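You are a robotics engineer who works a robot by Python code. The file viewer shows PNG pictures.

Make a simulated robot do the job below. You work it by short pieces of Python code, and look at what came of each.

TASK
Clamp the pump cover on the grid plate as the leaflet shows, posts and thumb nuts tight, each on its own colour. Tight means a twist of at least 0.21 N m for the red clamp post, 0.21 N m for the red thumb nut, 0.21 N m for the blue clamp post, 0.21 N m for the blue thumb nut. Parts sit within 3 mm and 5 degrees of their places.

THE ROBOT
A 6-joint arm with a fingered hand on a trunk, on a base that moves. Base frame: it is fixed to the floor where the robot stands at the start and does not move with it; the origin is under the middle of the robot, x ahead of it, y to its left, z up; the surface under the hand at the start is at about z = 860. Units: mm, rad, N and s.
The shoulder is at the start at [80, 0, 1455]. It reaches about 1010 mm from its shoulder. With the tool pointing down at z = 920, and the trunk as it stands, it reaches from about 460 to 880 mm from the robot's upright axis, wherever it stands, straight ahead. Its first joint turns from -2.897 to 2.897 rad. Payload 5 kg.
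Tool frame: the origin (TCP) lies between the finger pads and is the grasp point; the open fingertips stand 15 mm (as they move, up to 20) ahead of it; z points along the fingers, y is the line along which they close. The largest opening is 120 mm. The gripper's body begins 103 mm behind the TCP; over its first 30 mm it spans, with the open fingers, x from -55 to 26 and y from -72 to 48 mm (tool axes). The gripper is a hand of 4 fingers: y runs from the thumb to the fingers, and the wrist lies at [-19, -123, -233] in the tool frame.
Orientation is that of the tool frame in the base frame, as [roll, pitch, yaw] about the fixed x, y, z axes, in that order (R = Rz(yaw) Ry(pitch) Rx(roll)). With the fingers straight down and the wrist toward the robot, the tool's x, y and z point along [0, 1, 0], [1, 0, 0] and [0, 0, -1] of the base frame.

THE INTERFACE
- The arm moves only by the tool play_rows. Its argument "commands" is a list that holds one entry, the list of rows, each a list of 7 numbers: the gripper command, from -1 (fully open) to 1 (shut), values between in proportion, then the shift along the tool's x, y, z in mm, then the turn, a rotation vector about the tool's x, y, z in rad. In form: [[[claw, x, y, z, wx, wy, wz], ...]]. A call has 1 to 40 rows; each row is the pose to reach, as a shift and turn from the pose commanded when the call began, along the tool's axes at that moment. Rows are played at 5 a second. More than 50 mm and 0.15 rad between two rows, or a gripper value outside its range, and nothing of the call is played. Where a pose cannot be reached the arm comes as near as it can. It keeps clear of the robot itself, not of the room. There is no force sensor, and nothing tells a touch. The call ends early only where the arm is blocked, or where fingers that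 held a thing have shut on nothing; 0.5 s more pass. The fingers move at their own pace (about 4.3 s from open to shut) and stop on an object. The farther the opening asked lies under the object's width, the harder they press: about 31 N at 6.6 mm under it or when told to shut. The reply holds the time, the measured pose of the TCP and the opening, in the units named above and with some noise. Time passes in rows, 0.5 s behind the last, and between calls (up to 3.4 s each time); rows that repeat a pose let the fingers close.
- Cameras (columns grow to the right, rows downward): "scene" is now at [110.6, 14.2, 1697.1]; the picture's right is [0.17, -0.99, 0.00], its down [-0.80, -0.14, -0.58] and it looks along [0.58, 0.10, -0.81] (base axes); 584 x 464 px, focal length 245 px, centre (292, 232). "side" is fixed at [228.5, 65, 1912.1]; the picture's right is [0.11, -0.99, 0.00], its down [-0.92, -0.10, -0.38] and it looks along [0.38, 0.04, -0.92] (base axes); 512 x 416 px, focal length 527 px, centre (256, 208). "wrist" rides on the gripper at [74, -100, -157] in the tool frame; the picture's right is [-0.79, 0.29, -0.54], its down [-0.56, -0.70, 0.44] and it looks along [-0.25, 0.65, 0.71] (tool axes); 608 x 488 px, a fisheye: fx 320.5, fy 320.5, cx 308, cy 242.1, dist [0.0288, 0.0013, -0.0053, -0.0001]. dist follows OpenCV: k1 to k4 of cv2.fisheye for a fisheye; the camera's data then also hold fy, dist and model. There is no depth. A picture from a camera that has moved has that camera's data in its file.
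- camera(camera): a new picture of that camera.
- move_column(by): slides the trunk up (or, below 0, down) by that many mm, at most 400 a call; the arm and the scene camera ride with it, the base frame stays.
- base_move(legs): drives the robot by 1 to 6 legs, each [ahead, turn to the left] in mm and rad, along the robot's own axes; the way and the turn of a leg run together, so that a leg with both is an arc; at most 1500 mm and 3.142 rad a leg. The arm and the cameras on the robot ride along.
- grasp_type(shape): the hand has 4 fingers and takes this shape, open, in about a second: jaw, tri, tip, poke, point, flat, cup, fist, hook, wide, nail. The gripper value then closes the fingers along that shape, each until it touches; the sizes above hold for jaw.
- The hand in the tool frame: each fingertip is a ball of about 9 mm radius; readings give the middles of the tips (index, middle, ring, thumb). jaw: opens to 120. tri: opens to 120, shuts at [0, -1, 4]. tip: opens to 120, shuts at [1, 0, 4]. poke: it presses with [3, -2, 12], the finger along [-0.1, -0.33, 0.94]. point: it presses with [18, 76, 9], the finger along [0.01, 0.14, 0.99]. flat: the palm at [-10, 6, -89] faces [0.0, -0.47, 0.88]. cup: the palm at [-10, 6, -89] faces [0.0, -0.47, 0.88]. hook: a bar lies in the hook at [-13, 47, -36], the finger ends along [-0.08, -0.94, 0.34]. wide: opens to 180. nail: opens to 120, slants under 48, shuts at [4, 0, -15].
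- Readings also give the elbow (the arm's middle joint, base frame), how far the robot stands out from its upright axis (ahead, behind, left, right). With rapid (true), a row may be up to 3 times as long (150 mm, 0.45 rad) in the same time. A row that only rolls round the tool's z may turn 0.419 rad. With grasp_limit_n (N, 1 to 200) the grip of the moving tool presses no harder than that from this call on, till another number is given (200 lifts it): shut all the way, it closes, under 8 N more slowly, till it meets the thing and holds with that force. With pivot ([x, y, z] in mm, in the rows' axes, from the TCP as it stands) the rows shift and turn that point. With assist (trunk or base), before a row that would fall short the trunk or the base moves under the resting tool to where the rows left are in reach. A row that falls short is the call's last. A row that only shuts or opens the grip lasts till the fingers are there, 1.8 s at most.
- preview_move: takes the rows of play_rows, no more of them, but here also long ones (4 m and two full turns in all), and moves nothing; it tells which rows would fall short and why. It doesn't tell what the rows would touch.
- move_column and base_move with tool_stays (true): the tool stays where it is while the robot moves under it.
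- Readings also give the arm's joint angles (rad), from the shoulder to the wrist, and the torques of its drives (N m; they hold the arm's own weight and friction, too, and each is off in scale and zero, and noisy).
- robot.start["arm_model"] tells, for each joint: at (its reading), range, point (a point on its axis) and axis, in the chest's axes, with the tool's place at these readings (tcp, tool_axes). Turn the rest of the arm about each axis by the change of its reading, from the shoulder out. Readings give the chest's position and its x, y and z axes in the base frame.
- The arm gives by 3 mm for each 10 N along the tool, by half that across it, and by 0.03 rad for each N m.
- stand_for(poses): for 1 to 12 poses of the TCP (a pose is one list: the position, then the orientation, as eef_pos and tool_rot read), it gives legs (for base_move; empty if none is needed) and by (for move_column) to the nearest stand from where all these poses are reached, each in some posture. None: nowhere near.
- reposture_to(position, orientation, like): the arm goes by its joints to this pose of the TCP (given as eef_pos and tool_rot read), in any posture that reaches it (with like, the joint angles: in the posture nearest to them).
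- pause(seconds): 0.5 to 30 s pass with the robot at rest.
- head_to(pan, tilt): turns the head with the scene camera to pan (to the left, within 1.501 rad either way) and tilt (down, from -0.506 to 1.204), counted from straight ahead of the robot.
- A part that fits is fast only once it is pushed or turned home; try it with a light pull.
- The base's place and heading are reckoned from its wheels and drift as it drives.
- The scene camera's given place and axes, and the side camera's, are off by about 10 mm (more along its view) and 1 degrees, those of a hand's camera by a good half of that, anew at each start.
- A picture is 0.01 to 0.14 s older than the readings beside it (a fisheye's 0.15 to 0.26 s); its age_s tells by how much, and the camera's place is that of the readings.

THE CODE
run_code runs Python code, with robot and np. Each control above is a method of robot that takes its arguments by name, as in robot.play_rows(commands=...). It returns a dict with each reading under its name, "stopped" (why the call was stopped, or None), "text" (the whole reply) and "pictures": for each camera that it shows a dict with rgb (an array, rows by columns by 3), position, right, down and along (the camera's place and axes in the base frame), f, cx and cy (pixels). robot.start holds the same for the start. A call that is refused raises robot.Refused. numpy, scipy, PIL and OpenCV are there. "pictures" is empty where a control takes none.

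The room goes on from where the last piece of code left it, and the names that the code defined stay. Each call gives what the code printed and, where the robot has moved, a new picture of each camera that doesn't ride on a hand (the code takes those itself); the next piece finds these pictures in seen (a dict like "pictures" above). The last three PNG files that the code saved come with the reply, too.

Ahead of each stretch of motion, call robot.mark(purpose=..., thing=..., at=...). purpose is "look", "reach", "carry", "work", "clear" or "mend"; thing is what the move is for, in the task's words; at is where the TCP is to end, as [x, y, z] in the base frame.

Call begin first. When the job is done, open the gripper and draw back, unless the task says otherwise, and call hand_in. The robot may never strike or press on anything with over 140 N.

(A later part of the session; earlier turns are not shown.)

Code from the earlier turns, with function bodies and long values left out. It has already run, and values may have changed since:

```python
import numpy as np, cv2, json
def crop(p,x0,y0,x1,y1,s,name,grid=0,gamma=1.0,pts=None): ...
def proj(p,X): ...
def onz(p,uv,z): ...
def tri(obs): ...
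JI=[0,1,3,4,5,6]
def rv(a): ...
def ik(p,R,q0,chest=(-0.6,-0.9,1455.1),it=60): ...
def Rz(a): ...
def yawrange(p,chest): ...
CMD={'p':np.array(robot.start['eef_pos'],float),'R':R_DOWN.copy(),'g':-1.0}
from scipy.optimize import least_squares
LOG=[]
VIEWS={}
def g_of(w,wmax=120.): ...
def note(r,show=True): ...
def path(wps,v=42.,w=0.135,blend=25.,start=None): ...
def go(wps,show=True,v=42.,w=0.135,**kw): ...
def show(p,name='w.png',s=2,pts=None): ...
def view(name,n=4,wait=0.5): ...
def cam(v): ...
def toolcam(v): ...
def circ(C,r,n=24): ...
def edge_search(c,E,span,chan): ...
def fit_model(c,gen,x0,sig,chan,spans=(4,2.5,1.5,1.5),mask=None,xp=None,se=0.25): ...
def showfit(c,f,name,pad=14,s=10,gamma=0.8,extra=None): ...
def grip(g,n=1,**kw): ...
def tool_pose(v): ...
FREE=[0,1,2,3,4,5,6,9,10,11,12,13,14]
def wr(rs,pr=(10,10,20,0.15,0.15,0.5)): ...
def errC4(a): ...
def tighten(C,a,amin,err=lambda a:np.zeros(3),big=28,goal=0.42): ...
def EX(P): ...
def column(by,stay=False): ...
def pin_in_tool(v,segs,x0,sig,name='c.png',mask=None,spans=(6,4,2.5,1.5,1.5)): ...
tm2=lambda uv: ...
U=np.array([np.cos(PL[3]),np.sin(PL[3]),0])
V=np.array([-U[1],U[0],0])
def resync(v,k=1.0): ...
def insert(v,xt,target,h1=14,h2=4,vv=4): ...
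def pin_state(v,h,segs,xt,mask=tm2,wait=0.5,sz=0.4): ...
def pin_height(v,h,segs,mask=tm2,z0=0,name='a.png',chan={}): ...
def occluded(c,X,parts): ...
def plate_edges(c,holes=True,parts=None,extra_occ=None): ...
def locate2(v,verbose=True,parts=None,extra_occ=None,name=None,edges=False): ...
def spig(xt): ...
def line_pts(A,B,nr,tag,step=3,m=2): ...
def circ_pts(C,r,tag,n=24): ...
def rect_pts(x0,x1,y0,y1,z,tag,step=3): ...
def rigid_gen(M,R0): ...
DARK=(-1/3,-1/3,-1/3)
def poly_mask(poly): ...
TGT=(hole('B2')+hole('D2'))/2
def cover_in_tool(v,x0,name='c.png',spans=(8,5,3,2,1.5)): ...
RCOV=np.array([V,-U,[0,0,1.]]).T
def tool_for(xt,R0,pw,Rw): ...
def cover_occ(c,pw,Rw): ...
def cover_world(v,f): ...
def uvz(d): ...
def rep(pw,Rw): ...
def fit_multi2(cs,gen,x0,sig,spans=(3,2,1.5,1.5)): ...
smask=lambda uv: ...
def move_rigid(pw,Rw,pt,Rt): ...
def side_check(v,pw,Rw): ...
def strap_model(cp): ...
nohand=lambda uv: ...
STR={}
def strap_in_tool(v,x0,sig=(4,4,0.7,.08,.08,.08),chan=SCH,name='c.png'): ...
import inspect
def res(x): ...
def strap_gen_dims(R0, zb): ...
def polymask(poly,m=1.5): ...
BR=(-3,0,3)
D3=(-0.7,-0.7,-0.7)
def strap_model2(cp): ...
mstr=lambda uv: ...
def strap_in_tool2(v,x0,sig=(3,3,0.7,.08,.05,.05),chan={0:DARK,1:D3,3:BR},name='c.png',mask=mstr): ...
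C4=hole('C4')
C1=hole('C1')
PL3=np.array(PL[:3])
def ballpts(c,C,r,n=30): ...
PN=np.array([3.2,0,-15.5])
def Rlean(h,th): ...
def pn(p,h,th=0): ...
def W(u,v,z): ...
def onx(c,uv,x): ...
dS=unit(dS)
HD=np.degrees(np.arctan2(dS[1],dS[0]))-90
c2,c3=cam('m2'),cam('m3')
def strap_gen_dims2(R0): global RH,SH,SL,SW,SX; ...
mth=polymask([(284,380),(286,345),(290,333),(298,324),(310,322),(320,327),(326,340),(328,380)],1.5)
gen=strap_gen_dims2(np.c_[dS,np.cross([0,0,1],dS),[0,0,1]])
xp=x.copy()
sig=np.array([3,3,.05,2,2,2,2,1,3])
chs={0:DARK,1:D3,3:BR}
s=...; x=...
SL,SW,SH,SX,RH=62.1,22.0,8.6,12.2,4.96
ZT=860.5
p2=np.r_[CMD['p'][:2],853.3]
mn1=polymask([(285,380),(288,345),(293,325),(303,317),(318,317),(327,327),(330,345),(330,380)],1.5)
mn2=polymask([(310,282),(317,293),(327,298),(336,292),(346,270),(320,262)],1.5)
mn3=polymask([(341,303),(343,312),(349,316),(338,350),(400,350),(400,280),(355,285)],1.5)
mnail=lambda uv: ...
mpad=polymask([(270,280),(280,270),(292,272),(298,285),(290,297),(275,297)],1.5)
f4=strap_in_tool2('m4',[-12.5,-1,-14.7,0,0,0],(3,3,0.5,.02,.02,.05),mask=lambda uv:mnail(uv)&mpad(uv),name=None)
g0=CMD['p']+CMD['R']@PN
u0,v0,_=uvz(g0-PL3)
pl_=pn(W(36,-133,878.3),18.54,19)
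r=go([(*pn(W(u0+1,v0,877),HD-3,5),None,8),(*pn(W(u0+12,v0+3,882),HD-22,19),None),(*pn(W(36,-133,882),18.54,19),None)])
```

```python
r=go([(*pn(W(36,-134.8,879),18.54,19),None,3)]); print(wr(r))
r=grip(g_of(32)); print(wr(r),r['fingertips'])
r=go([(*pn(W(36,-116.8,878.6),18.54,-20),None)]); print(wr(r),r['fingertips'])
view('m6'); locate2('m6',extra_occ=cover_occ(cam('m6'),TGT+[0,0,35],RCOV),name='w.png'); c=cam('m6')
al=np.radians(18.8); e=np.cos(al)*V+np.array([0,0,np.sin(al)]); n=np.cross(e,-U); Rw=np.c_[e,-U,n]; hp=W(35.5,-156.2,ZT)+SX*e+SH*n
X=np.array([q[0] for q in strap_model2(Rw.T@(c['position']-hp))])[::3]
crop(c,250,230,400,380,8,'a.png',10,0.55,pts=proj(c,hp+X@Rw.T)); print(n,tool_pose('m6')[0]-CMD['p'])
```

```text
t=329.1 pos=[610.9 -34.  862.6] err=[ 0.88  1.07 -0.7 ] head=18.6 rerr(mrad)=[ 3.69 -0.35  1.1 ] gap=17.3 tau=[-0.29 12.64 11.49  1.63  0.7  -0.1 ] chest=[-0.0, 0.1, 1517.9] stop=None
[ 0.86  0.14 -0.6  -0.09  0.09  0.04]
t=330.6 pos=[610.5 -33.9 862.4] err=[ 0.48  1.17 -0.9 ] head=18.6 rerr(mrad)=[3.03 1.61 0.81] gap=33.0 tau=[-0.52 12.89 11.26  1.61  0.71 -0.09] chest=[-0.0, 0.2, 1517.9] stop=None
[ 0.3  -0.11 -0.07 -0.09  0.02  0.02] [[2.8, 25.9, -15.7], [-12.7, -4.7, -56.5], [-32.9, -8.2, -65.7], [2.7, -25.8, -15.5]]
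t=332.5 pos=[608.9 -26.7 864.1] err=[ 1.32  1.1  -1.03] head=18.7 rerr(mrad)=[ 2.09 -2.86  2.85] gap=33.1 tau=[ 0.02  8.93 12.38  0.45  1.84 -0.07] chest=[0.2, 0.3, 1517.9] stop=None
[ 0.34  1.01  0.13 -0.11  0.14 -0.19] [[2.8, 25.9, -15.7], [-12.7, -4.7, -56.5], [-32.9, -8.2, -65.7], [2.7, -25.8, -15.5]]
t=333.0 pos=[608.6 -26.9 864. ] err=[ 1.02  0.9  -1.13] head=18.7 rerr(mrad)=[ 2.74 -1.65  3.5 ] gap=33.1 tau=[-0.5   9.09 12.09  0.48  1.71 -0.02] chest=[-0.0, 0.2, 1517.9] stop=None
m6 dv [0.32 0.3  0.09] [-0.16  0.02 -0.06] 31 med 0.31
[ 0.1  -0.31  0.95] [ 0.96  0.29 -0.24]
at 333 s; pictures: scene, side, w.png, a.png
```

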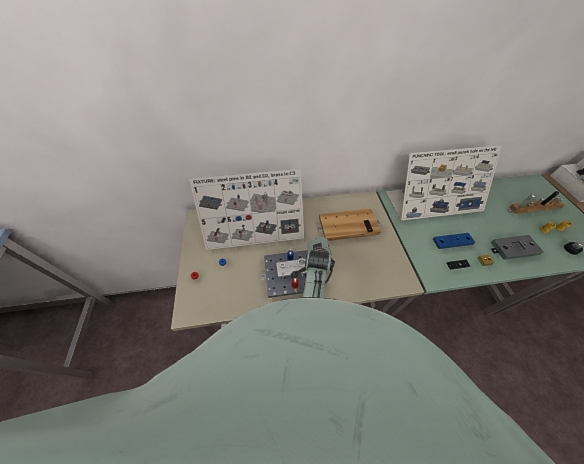

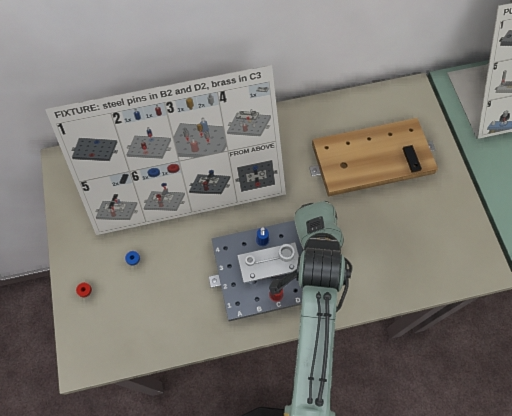

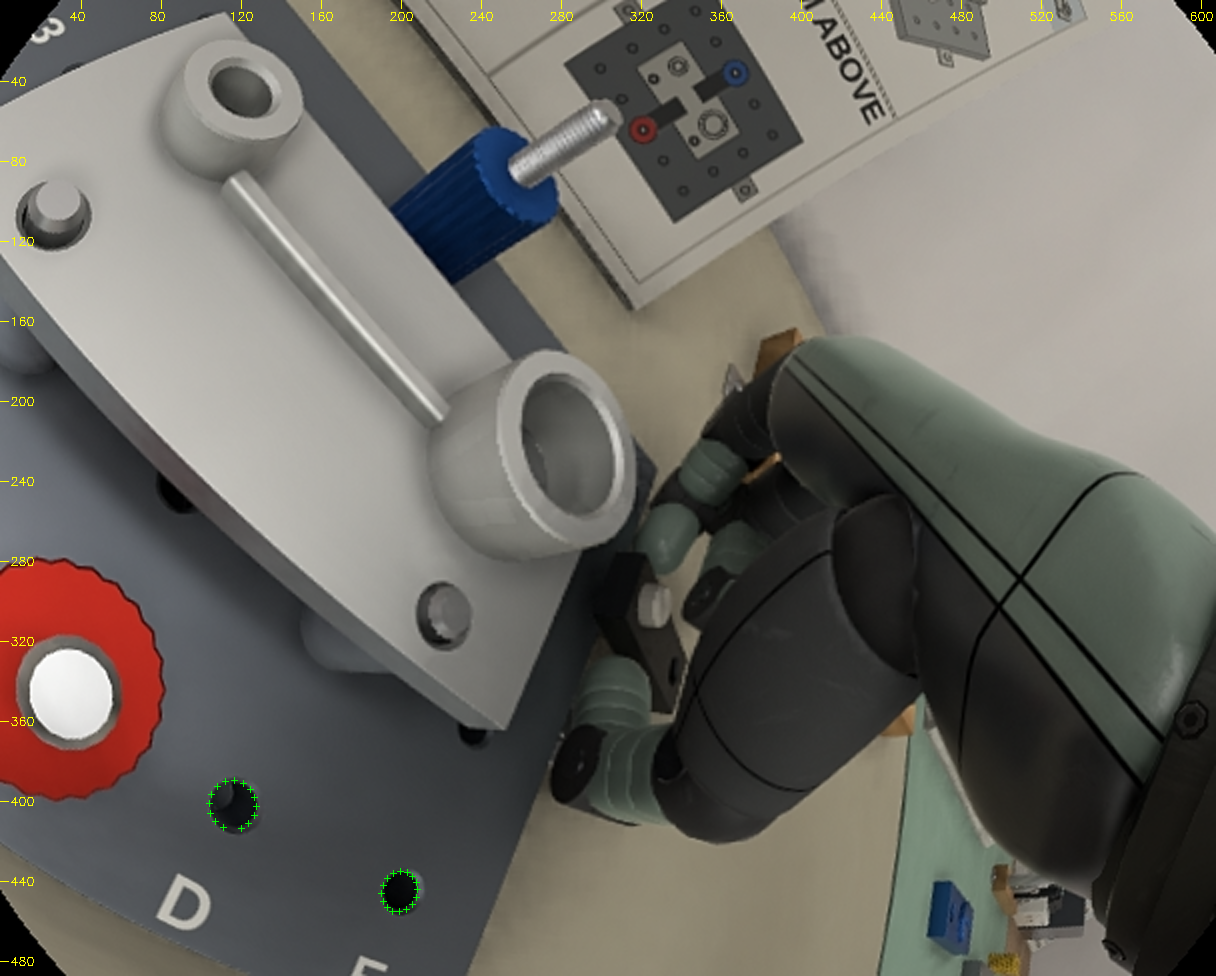

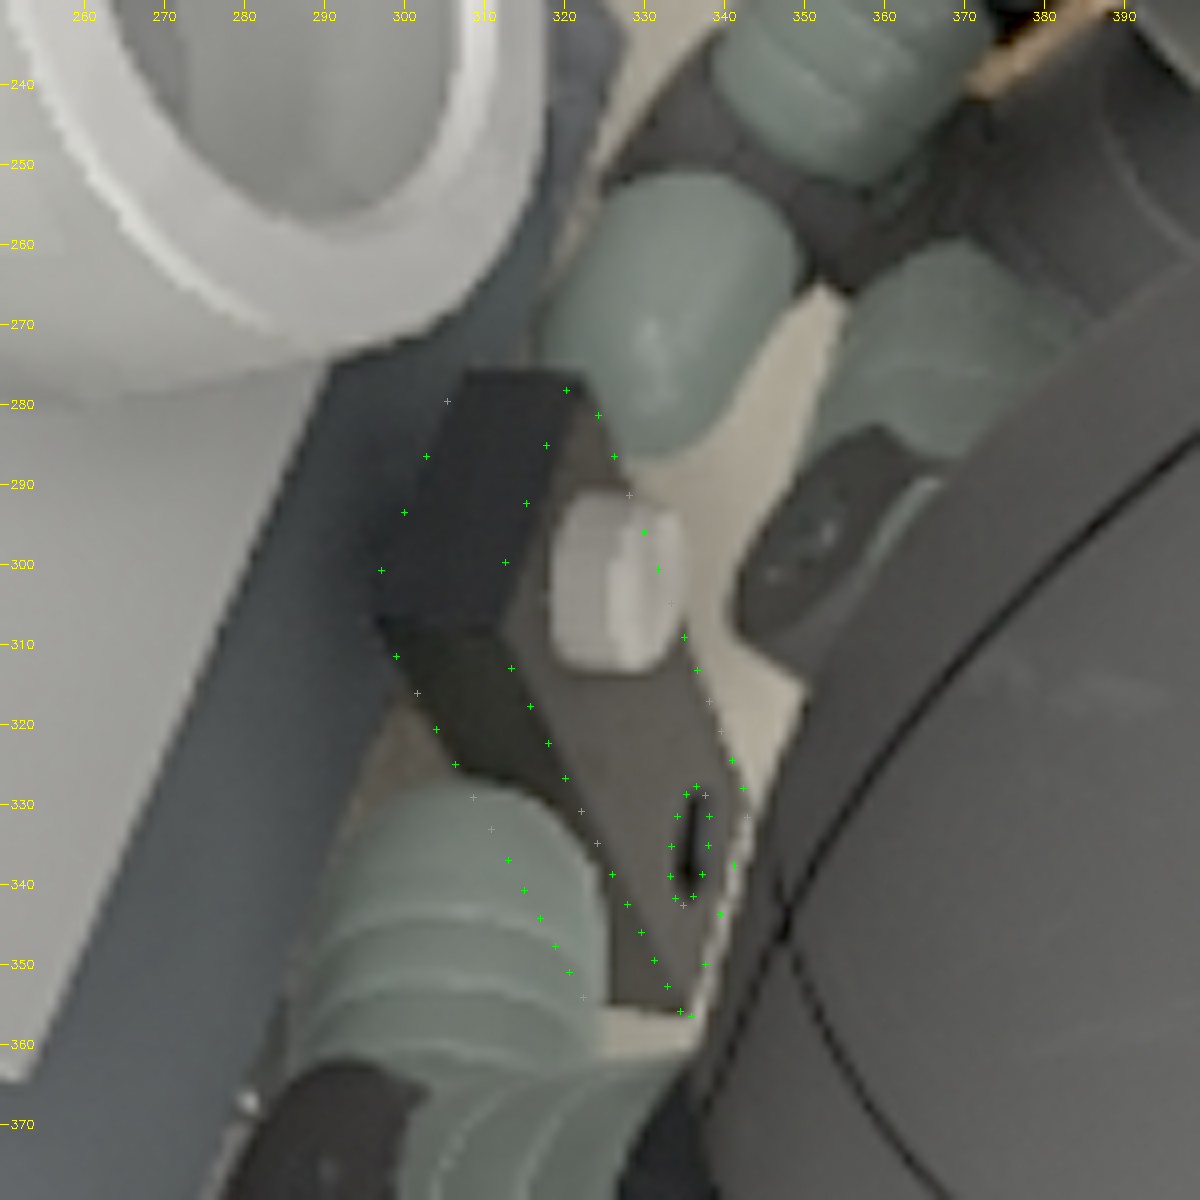

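```python
A_v=-156.0; Lp=43.2
def arc(phi,dz=0.):
    a=np.radians(phi); e=np.array([np.cos(a),np.sin(a)]); n=np.array([-np.sin(a),np.cos(a)])
    q=np.array([A_v,ZT])+Lp*e+SH/2*n if phi<=90 else np.array([A_v-SH,ZT])+Lp*e-SH/2*n
    return W(35.5,q[0],q[1]+dz)
r=grip(1.0,grasp_limit_n=6); print(wr(r),r['fingertips'])
wps=[(*pn(arc(ph,np.interp(ph,[19,35,85,99],[0,1,1,-1])),18.54,ph-38.8),None) for ph in np.arange(27,99.1,8)]
wps+=[(*pn(arc(ph,-1.6),18.54,np.interp(ph,[99,130],[60,54])),None,5) for ph in (106,114,122,130)]
robot.mark(purpose='mend',thing='clamp strap',at=[float(a) for a in pn(arc(167),18.54,30)[0]])
r=go(wps,w=0.12); print(wr(r),r['fingertips'])
view('m7',wait=0); locate2('m7',extra_occ=cover_occ(cam('m7'),TGT+[0,0,35],RCOV),name='w.png'); c=cam('m7')
def ovl(c,phi,name='a.png'):
    al=np.radians(phi); e=np.cos(al)*V+np.array([0,0,np.sin(al)]); n=np.cross(e,-U); Rw=np.c_[e,-U,n]; hp=W(35.5,A_v-SH,ZT)+SX*e
    X=np.array([q[0] for q in strap_model2(Rw.T@(c['position']-hp))])[::3]
    crop(c,240,230,390,380,8,name,10,0.55,pts=proj(c,hp+X@Rw.T))
ovl(c,130)
```

```text
t=334.5 pos=[608.5 -26.9 863.9] err=[ 0.92  0.9  -1.23] head=18.7 rerr(mrad)=[ 2.74 -1.65  3.5 ] gap=17.9 tau=[-0.56  9.28 12.69  0.45  1.68  0.03] chest=[-0.0, 0.2, 1517.9] stop=None
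[ 1.43  0.22 -1.37  0.    0.07 -0.01] [[4.7, 16.5, -14.9], [-11.3, -3.5, -59.9], [-33.2, -8.6, -69.8], [3.5, -20.8, -16.5]]
PREVIEW would fall short: row 13, 14, 15, 16, 17, 18, 19 (row 13: the arm is stretched; short by 5.0 mm and 0.105 rad; the last pose is in reach with the trunk moved by -150.0 mm; with assist the robot looks for a place from which the rows are in reach)
fingertips at the last pose, as now bent (base frame): [[644.0, -81.0, 895.0], [639.0, -131.0, 909.0], [641.0, -153.0, 897.0], [610.0, -96.0, 895.0]]
Traceback (most recent call last):
  File "code107", line 11, in <module>
    r=go(wps,w=0.12); print(wr(r),r['fingertips'])
  File "code8", line 47, in go
    if 'assist' not in kw and not check(ps): raise RuntimeError('not in reach')
                                             ^^^^^^^^^^^^^^^^^^^^^^^^^^^^^^^^^^
RuntimeError: not in reach
at 334 s; pictures: scene, side
```

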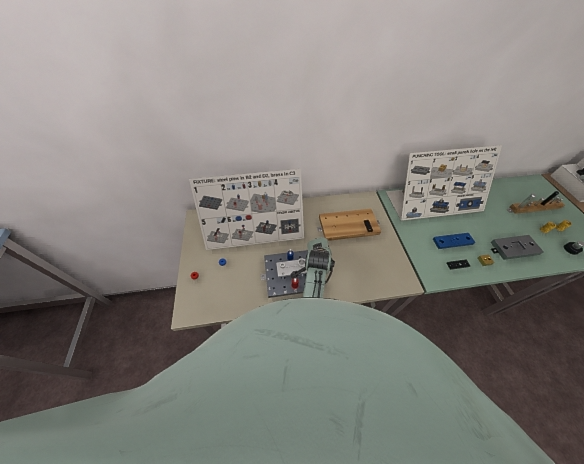

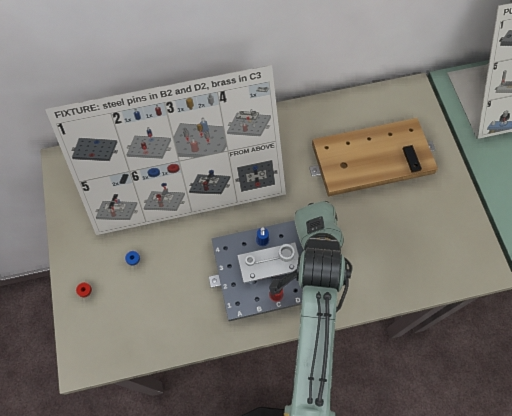

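```python
q0=np.array(LOG[-1]['joint angles'])
def seqok(ps,ch,q=None):
    q=(q0 if q is None else q).copy(); Q=[]; good=True
    for p,R in [(a[0],a[1]) for a in ps]:
        q,ok=ik(p,R,q,(0,0,ch),150); Q.append(q[JI]); good&=ok
    Q=np.array(Q); return good,Q.min(0).round(2),Q.max(0).round(2)
ps=path(wps+[(*pn(arc(167),18.54,30),None)])
for ch in (1480,1450,1420,1400):
    print(ch,seqok(ps,ch))
    for nm,p in (('blue',np.r_[(C4-20*U)[:2],968]),('red',np.r_[(C1+20*U)[:2],968]),('blue nail',np.r_[(C4-20*U)[:2],945]),('red nail',np.r_[(C1+20*U)[:2],945]),('s2 nail',STR['s2'][:3]+16*U+[0,0,-16]),('s2 nail up',STR['s2'][:3]+16*U+[0,0,4])):
        print('    ',nm,yawrange(p,(0,0,ch))[0] if yawrange(p,(0,0,ch)) else None)
```

```text
1480 (True, array([ 0.05,  0.04,  0.29, -0.01, -1.51, -0.92]), array([ 0.56,  0.74,  1.71,  1.13, -1.04, -0.47]))
     blue [-74, 101]
     red [-66, 89]
     blue nail [-79, 111]
     red nail [-71, 94]
     s2 nail [-56, 4]
     s2 nail up [-61, 9]
1450 (True, array([ 0.05,  0.04,  0.67, -0.01, -1.58, -0.73]), array([ 0.56,  0.61,  1.79,  1.13, -1.13, -0.47]))
     blue [-69, 96]
     red [-61, 79]
     blue nail [-74, 101]
     red nail [-66, 84]
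     s2 nail [-66, 14]
     s2 nail up [-71, 19]
1420 (True, array([ 0.05,  0.06,  0.85, -0.01, -1.64, -0.65]), array([ 0.56,  0.56,  1.86,  1.13, -1.21, -0.47]))
     blue [-59, 86]
     red [-51, 74]
     blue nail [-64, 91]
     red nail [-56, 79]
     s2 nail [-71, 24]
     s2 nail up [-76, 29]
1400 (True, array([ 0.05,  0.07,  0.94, -0.01, -1.67, -0.61]), array([ 0.56,  0.54,  1.9 ,  1.14, -1.27, -0.44]))
     blue [-54, 81]
     red [-46, 64]
     blue nail [-59, 86]
     red nail [-51, 74]
     s2 nail [-76, 29]
     s2 nail up [-81, 29]
at 334 s; pictures: none, as the robot has not moved
```

```python
r=go([(*pn(arc(ph,np.interp(ph,[19,35],[0,2.5])),18.54,ph-38.8),None) for ph in (27,35,43)],w=0.12); print(wr(r),r['fingertips'])
r=column(-65,stay=True); print(r['text'][-200:] if r['stopped'] else '',wr(r),r['fingertips'])
view('m7',wait=0); locate2('m7',extra_occ=cover_occ(cam('m7'),TGT+[0,0,35],RCOV),name='w.png'); c=cam('m7'); print(tool_pose('m7')[0]-CMD['p'])
def ovl(v,phi,name='a.png'):
    c=cam(v); tp,tR=tool_pose(v); g=tp+tR@(PN+[0,-1.3,0])
    al=np.radians(phi); e=np.cos(al)*V+np.array([0,0,np.sin(al)]); n=np.cross(e,-U); Rw=np.c_[e,-U,n]; hp=g+(SX-Lp)*e+SH/2*n
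    X=np.array([q[0] for q in strap_model2(Rw.T@(c['position']-hp))])[::3]
    crop(c,240,230,390,380,8,name,10,0.55,pts=proj(c,hp+X@Rw.T))
ovl('m7',43)
```

```text
t=336.0 pos=[608.5 -31.6 880.8] err=[0.03 0.42 0.89] head=18.9 rerr(mrad)=[-1.05 -0.98  5.58] gap=17.4 tau=[-0.65 11.35 11.88  1.2   1.17 -0.05] chest=[0.3, -0.0, 1517.9] stop=None
[ 0.46 -0.01 -0.25 -0.02 -0.   -0.01] [[4.4, 15.8, -14.8], [-11.5, -2.0, -69.7], [-32.9, -5.0, -77.9], [3.5, -20.8, -16.5]]
t=337.6 pos=[608.8 -31.7 881.3] err=[0.33 0.32 1.39] head=18.9 rerr(mrad)=[-2.37 -0.18  5.66] gap=17.4 tau=[-0.59 11.54 11.53  1.26  1.41 -0.11] chest=[-0.5, -0.8, 1453.4] stop=None
 [-0.66 -0.04  0.76 -0.09  0.02 -0.1 ] [[4.4, 15.8, -14.8], [-11.5, -2.0, -69.7], [-32.9, -5.0, -77.9], [3.5, -20.8, -16.5]]
m7 dv [ 0.32  0.58 -1.23] [ 1.96 -0.14  1.31] 84 med 0.37
[ 0.48  0.72 -0.95]
at 338 s; pictures: scene, side, w.png, a.png
```

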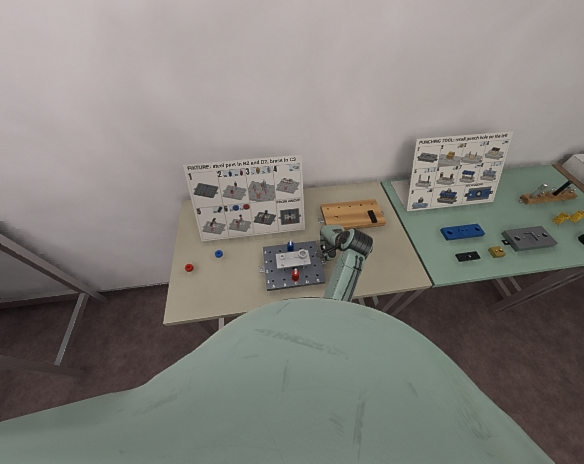

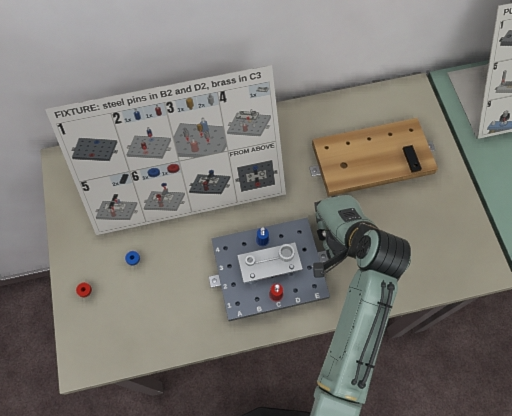

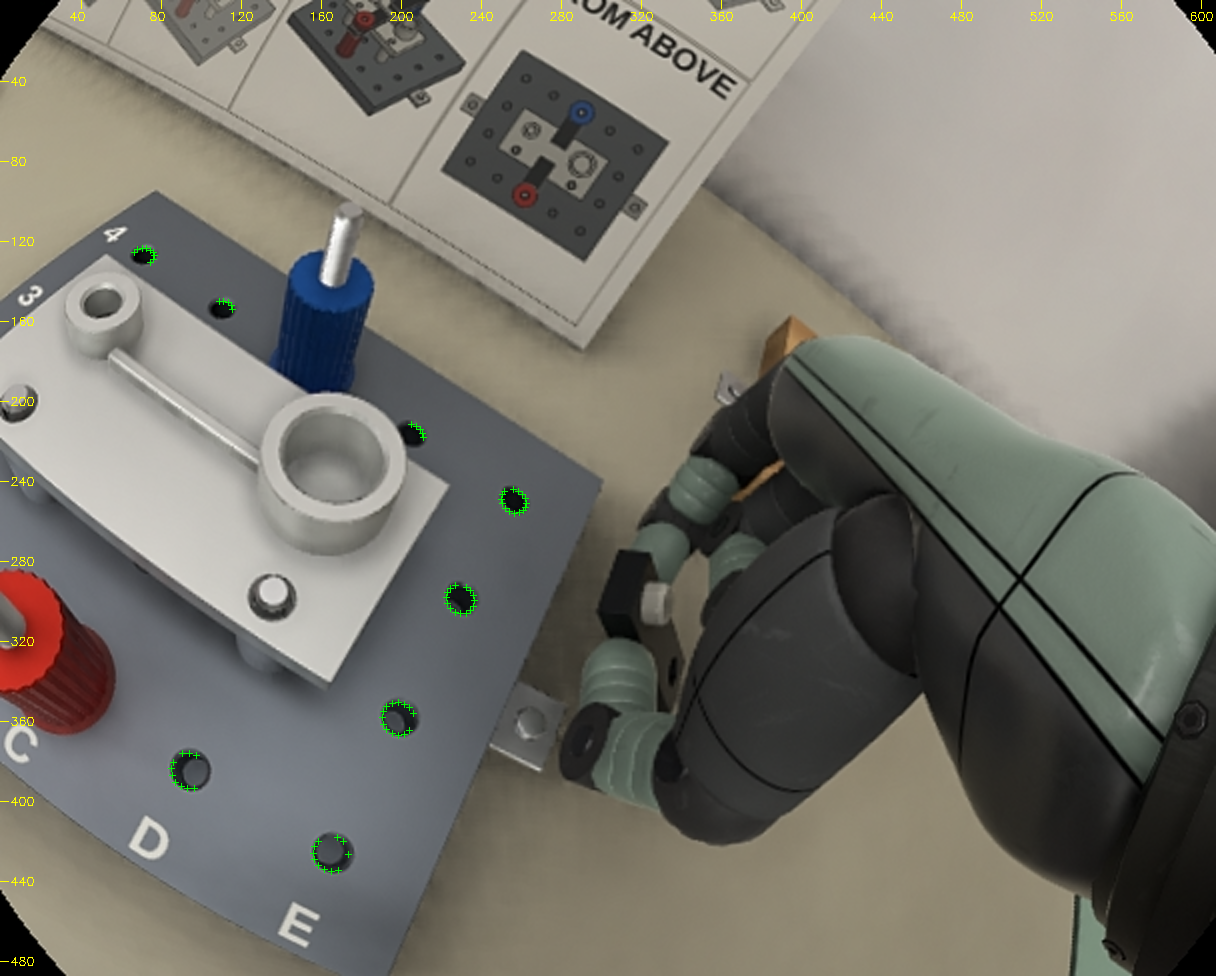

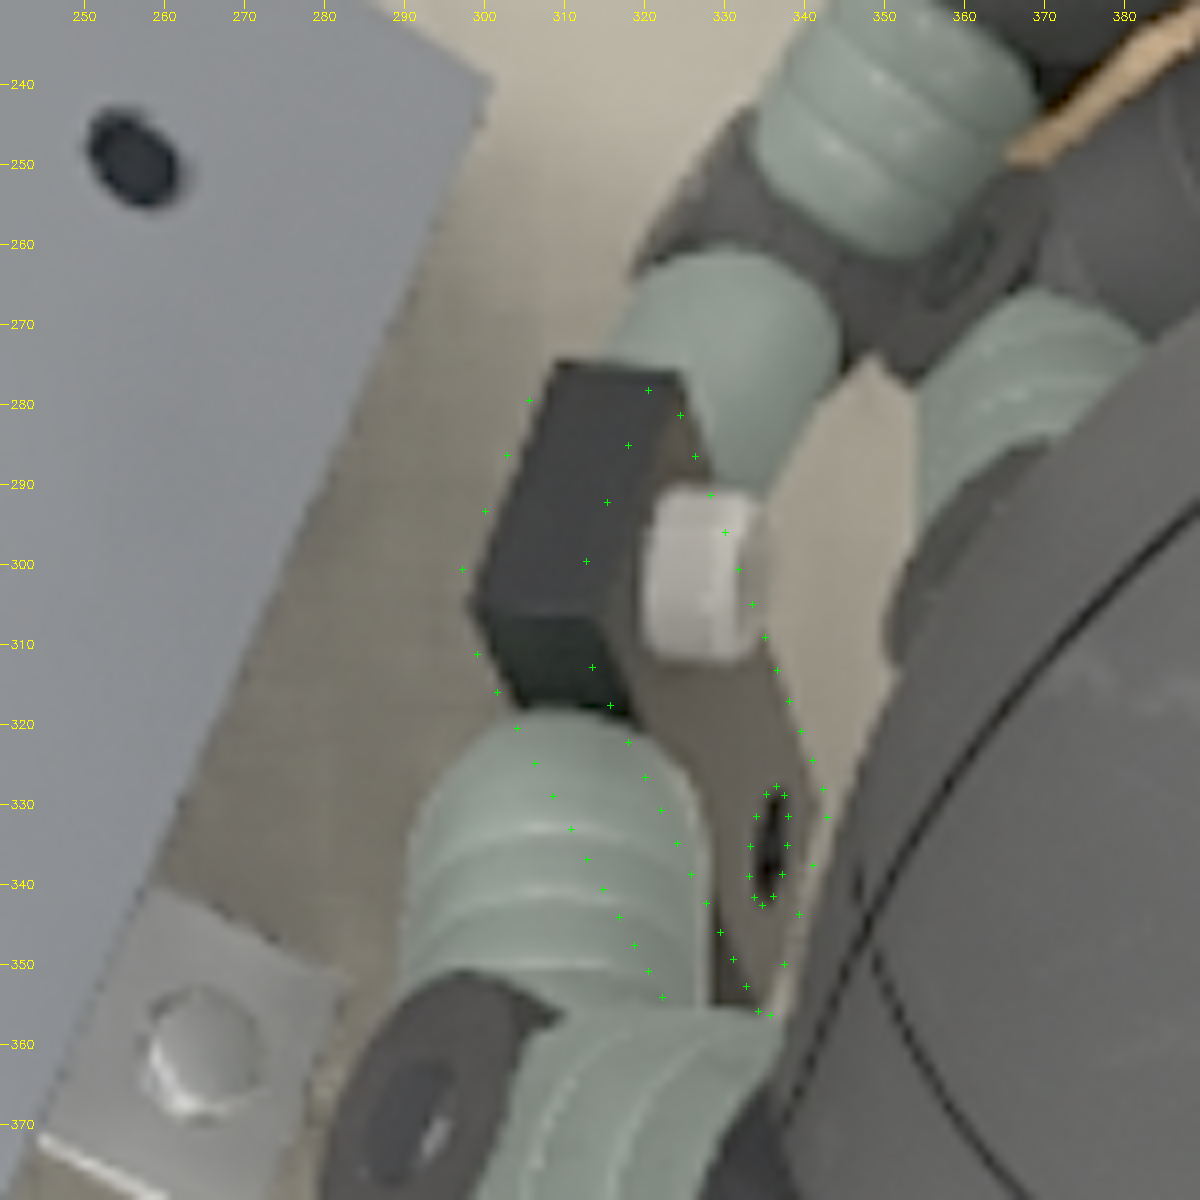

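```python
wps=[(*pn(arc(ph,np.interp(ph,[43,85,99],[2.5,1.5,-0.3])),18.54,ph-39.5),None) for ph in np.arange(51,99.1,8)]
wps+=[(*pn(arc(ph,-1.4),18.54,np.interp(ph,[99,130],[60,54])),None,5) for ph in (106,114,122,130)]
r=go(wps,w=0.12); print(wr(r),r['fingertips'])
view('m8',wait=0); show(cam('m8')); ovl('m8',130)
```

```text
t=340.9 pos=[624.7 -79.4 882.3] err=[ 0.65 -0.9  -0.96] head=18.5 rerr(mrad)=[-6.61  2.53 -0.25] gap=17.6 tau=[-1.76 16.74  9.82  1.74 -0.32 -0.16] chest=[-0.7, -1.0, 1453.5] stop=None
[-0.25 -1.65  0.83  0.07 -0.16  0.04] [[4.4, 15.8, -14.8], [-11.5, -2.0, -69.7], [-32.9, -5.0, -77.9], [3.5, -20.8, -16.5]]
at 341 s; pictures: scene, side, w.png, a.png
```

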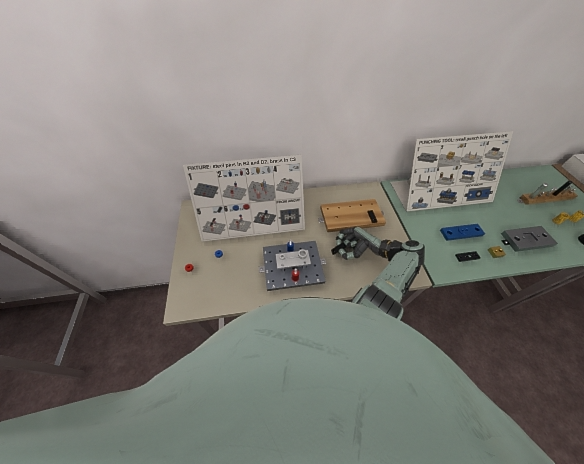

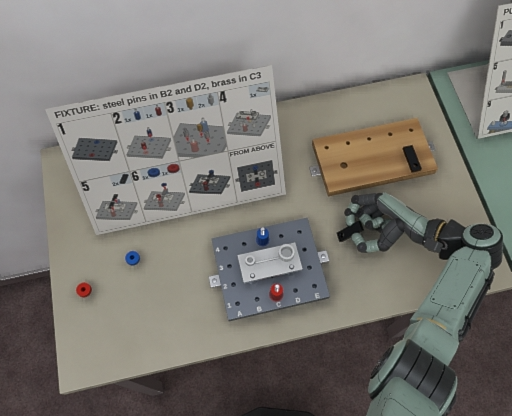

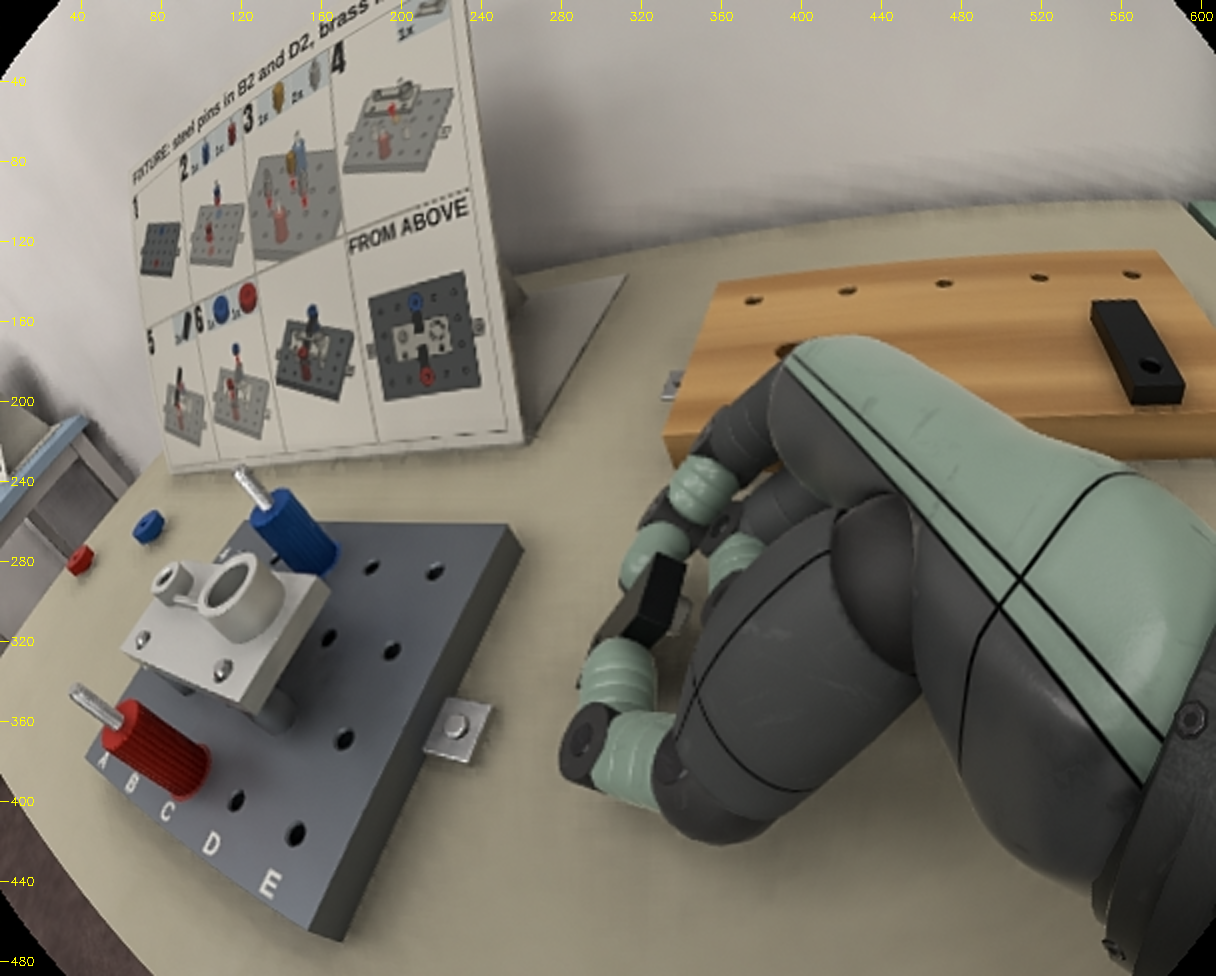

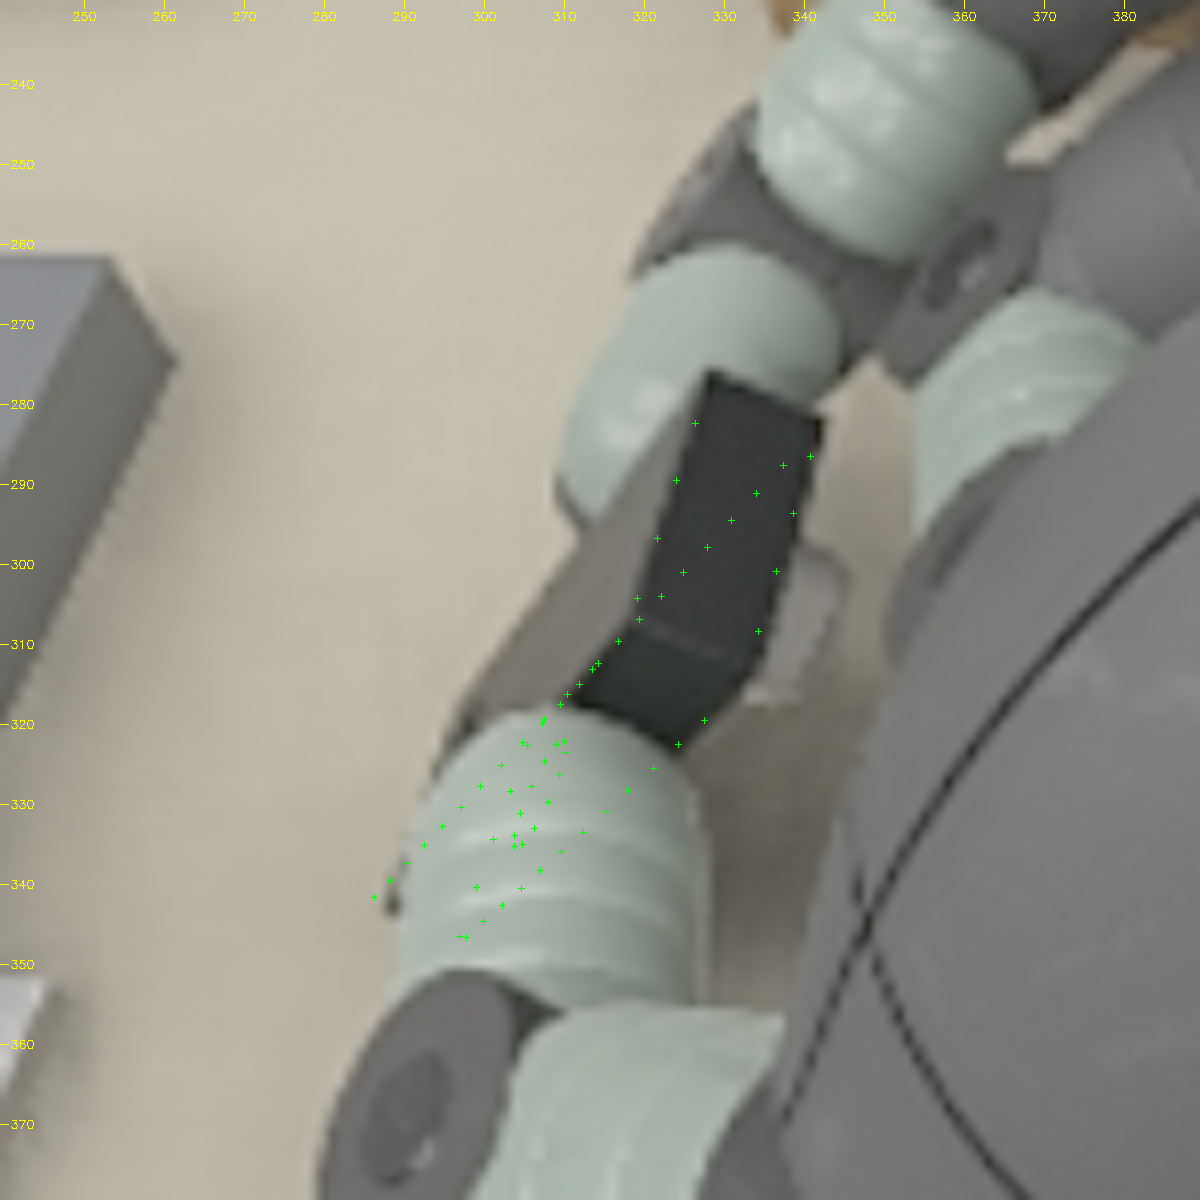

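```python
wps=[(*pn(arc(ph,-0.3),18.54,np.interp(ph,[130,150,168],[54,42,31])),None,6) for ph in (138,146,154,161,168)]
r=go(wps,w=0.12); print(wr(r),r['fingertips'])
r=grip(g_of(34)); print(wr(r),r['fingertips'])
gv=A_v-SH-36
r=go([(*pn(arc(168)+[0,0,16]+3*V,18.54,24),None,12),(W(35,gv,900),Rlean(18.54,-6.3),None)]); print(wr(r))
r=note(robot.grasp_type(shape='tri')); CMD['g']=-1.0; FREE.append(len(LOG)-1)
view('m9',wait=0); locate2('m9',extra_occ=cover_occ(cam('m9'),TGT+[0,0,35],RCOV),name='w.png'); c=cam('m9')
al=np.radians(6.3); e=-np.cos(al)*V+np.array([0,0,np.sin(al)]); n=np.cross(e,U); R0=np.c_[e,U,n]; hp=W(35,A_v-SH,ZT)+SX*e+SH*n
X=np.array([q[0] for q in strap_model2(R0.T@(c['position']-hp))])[::3]
crop(c,210,250,360,400,8,'a.png',10,0.55,pts=proj(c,hp+X@R0.T)); print(n)
```

```text
t=342.9 pos=[631.3 -98.8 856.7] err=[ 0.15  0.85 -1.75] head=18.7 rerr(mrad)=[ 2.83 -2.29  2.77] gap=17.5 tau=[ 0.05 16.24 10.45  1.94  0.31 -0.12] chest=[-0.8, -0.9, 1453.5] stop=None
[ 0.69  0.32 -0.1  -0.22  0.09  0.08] [[4.4, 15.8, -14.8], [-11.5, -2.0, -69.7], [-32.9, -5.0, -77.9], [3.5, -20.8, -16.5]]
t=344.6 pos=[631.4 -98.9 856.9] err=[ 0.25  0.75 -1.55] head=18.7 rerr(mrad)=[ 4.72 -1.65  2.76] gap=34.0 tau=[-0.34 15.57 10.87  1.84  0.32 -0.12] chest=[-0.6, -0.9, 1453.5] stop=None
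[ 0.86 -0.12 -0.07 -0.08  0.09  0.14] [[3.6, 25.8, -14.9], [-10.7, -4.3, -55.3], [-32.7, -8.1, -67.0], [2.7, -28.3, -15.1]]
t=346.5 pos=[631.3 -98.7 899.8] err=[ 0.67  0.99 -0.2 ] head=18.8 rerr(mrad)=[-0.23  0.54  4.55] gap=34.0 tau=[-0.67 12.79 11.73  1.12  1.39  0.03] chest=[-0.5, -1.0, 1453.5] stop=None
[ 0.   -0.12 -0.17 -0.06 -0.05 -0.  ]
t=347.4 pos=[631.5 -98.3 900.1] err=[0.87 1.39 0.1 ] head=18.8 rerr(mrad)=[-0.23  0.54  4.55] gap=111.8 tau=[-0.56 12.01 12.27  1.07  1.51 -0.03] chest=[-0.6, -0.8, 1453.5] stop=None
m9 dv [-0.73  1.04 -0.46] [ 0.97  0.34 -0.55] 78 med 0.27
[-0.03  0.1   0.99]
at 348 s; pictures: scene, side, w.png, a.png
```

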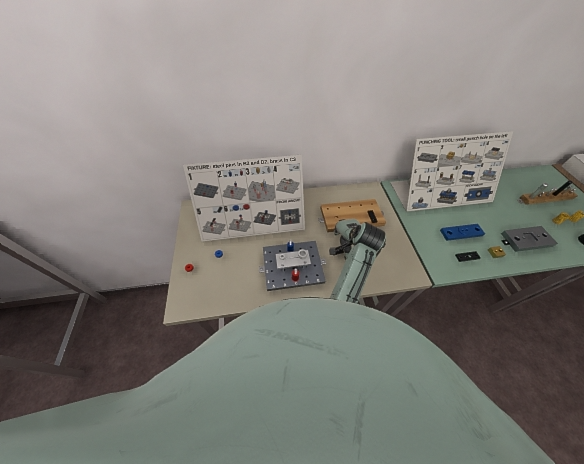

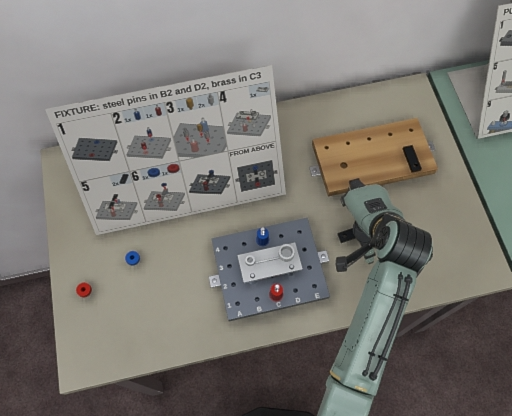

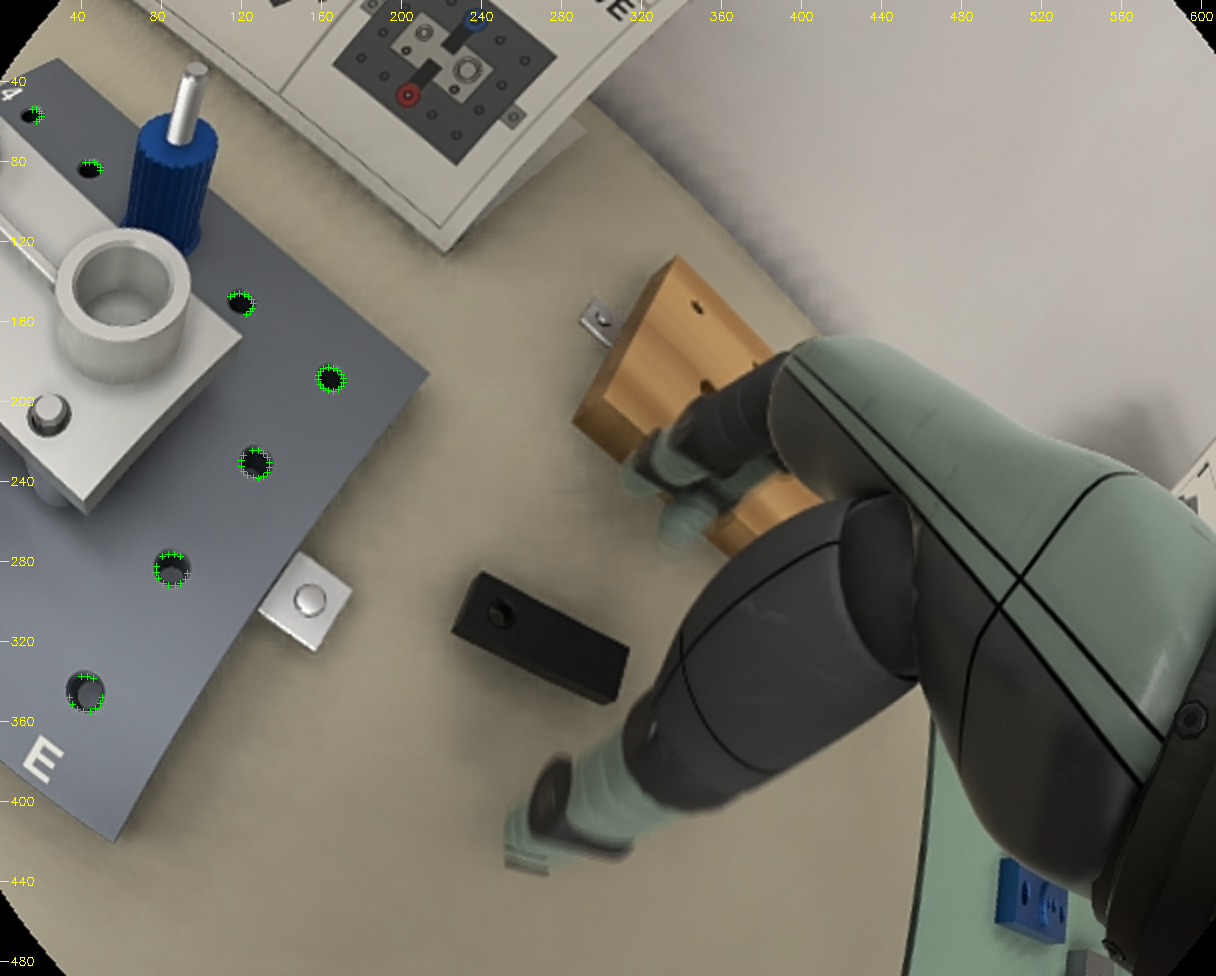

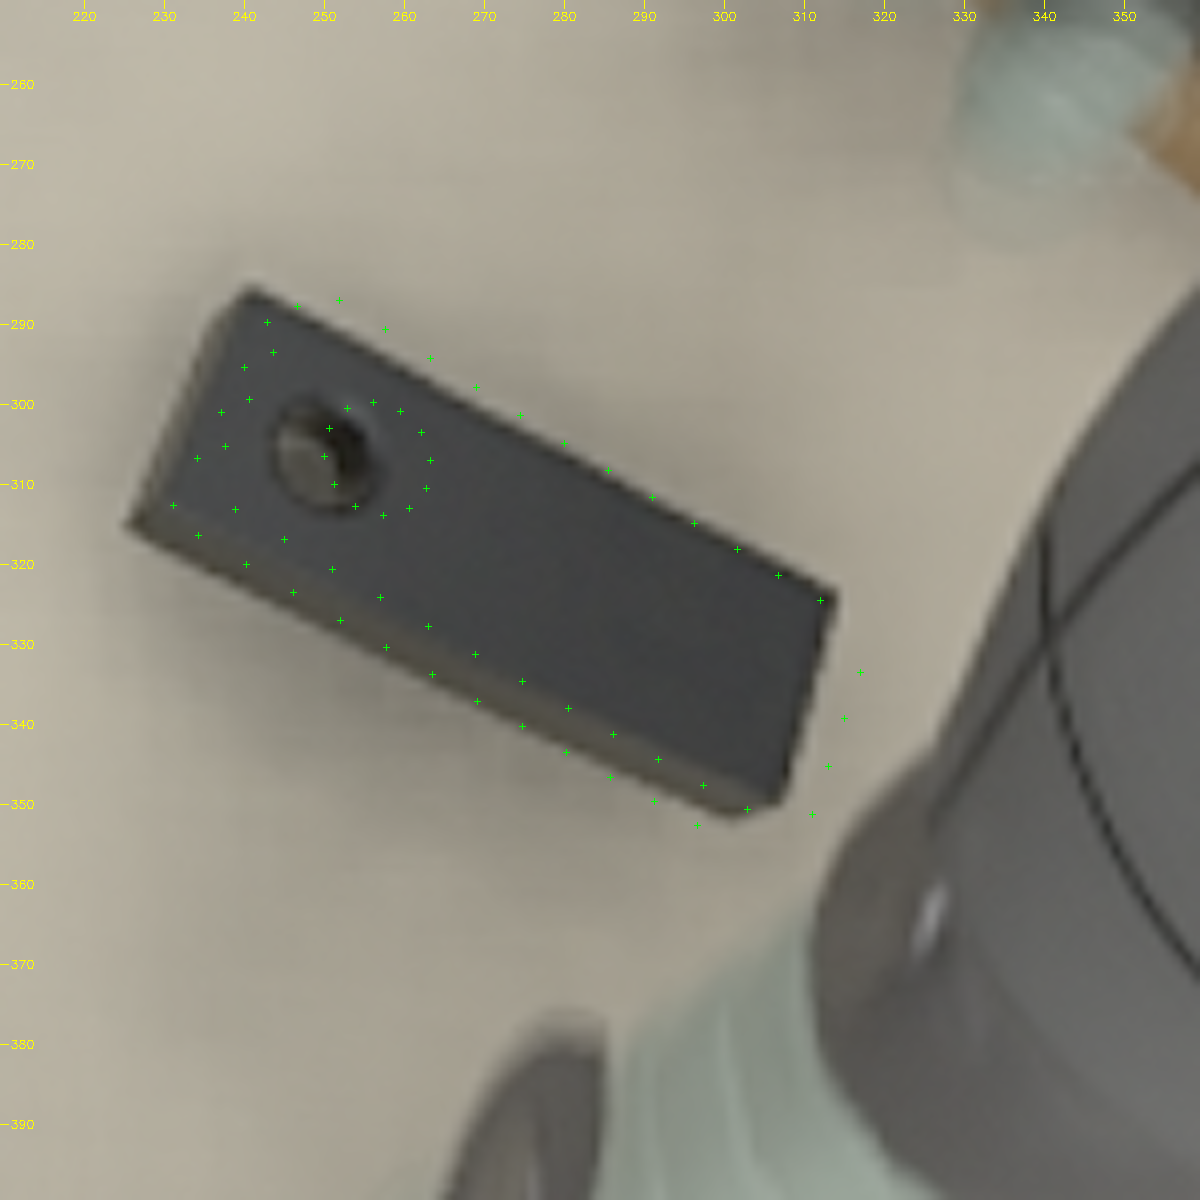

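```python
c=cam('m9')
h=onz(c,(250,306.5),870.4); 
F=fit_model(c,rigid_gen(strap_model2,R0),np.r_[h,0,0,0.05],[3,3,0.5,.03,.03,.1],{0:DARK,1:None,3:BR})
Rw=rv(F['x'][3:])@R0; STR['d2']=(F['x'][:3],Rw); print(uvz(F['x'][:3]-PL3),uvz(h-PL3),F['x'],F['med'],F['n'],'dir',np.degrees(np.arctan2(Rw[1,0],Rw[0,0])),'incl',np.degrees(Rw[2,0]),'roll',np.degrees(Rw[2,1]))
a=VIEWS['m4']['rgb'].mean(2); b=VIEWS['m5']['rgb'].mean(2)
ov=np.dstack([a,b,b]); crop(ov,245,250,365,360,10,'a.png',10,0.6)
showfit(c,F,'b.png',gamma=0.5,extra=proj(c,F['x'][:3]+circ((0,0,0),RH,16)@Rw.T))
```

```text
[  32.58 -171.44   -7.81] [  32.26 -171.28   -7.67] [619.07 -72.81 870.26  -0.03  -0.     0.07] 0.1332748790029557 147 dir -67.62595842753747 incl 7.936731505476667 roll -0.5818716625060554
at 348 s; pictures: a.png, b.png
```

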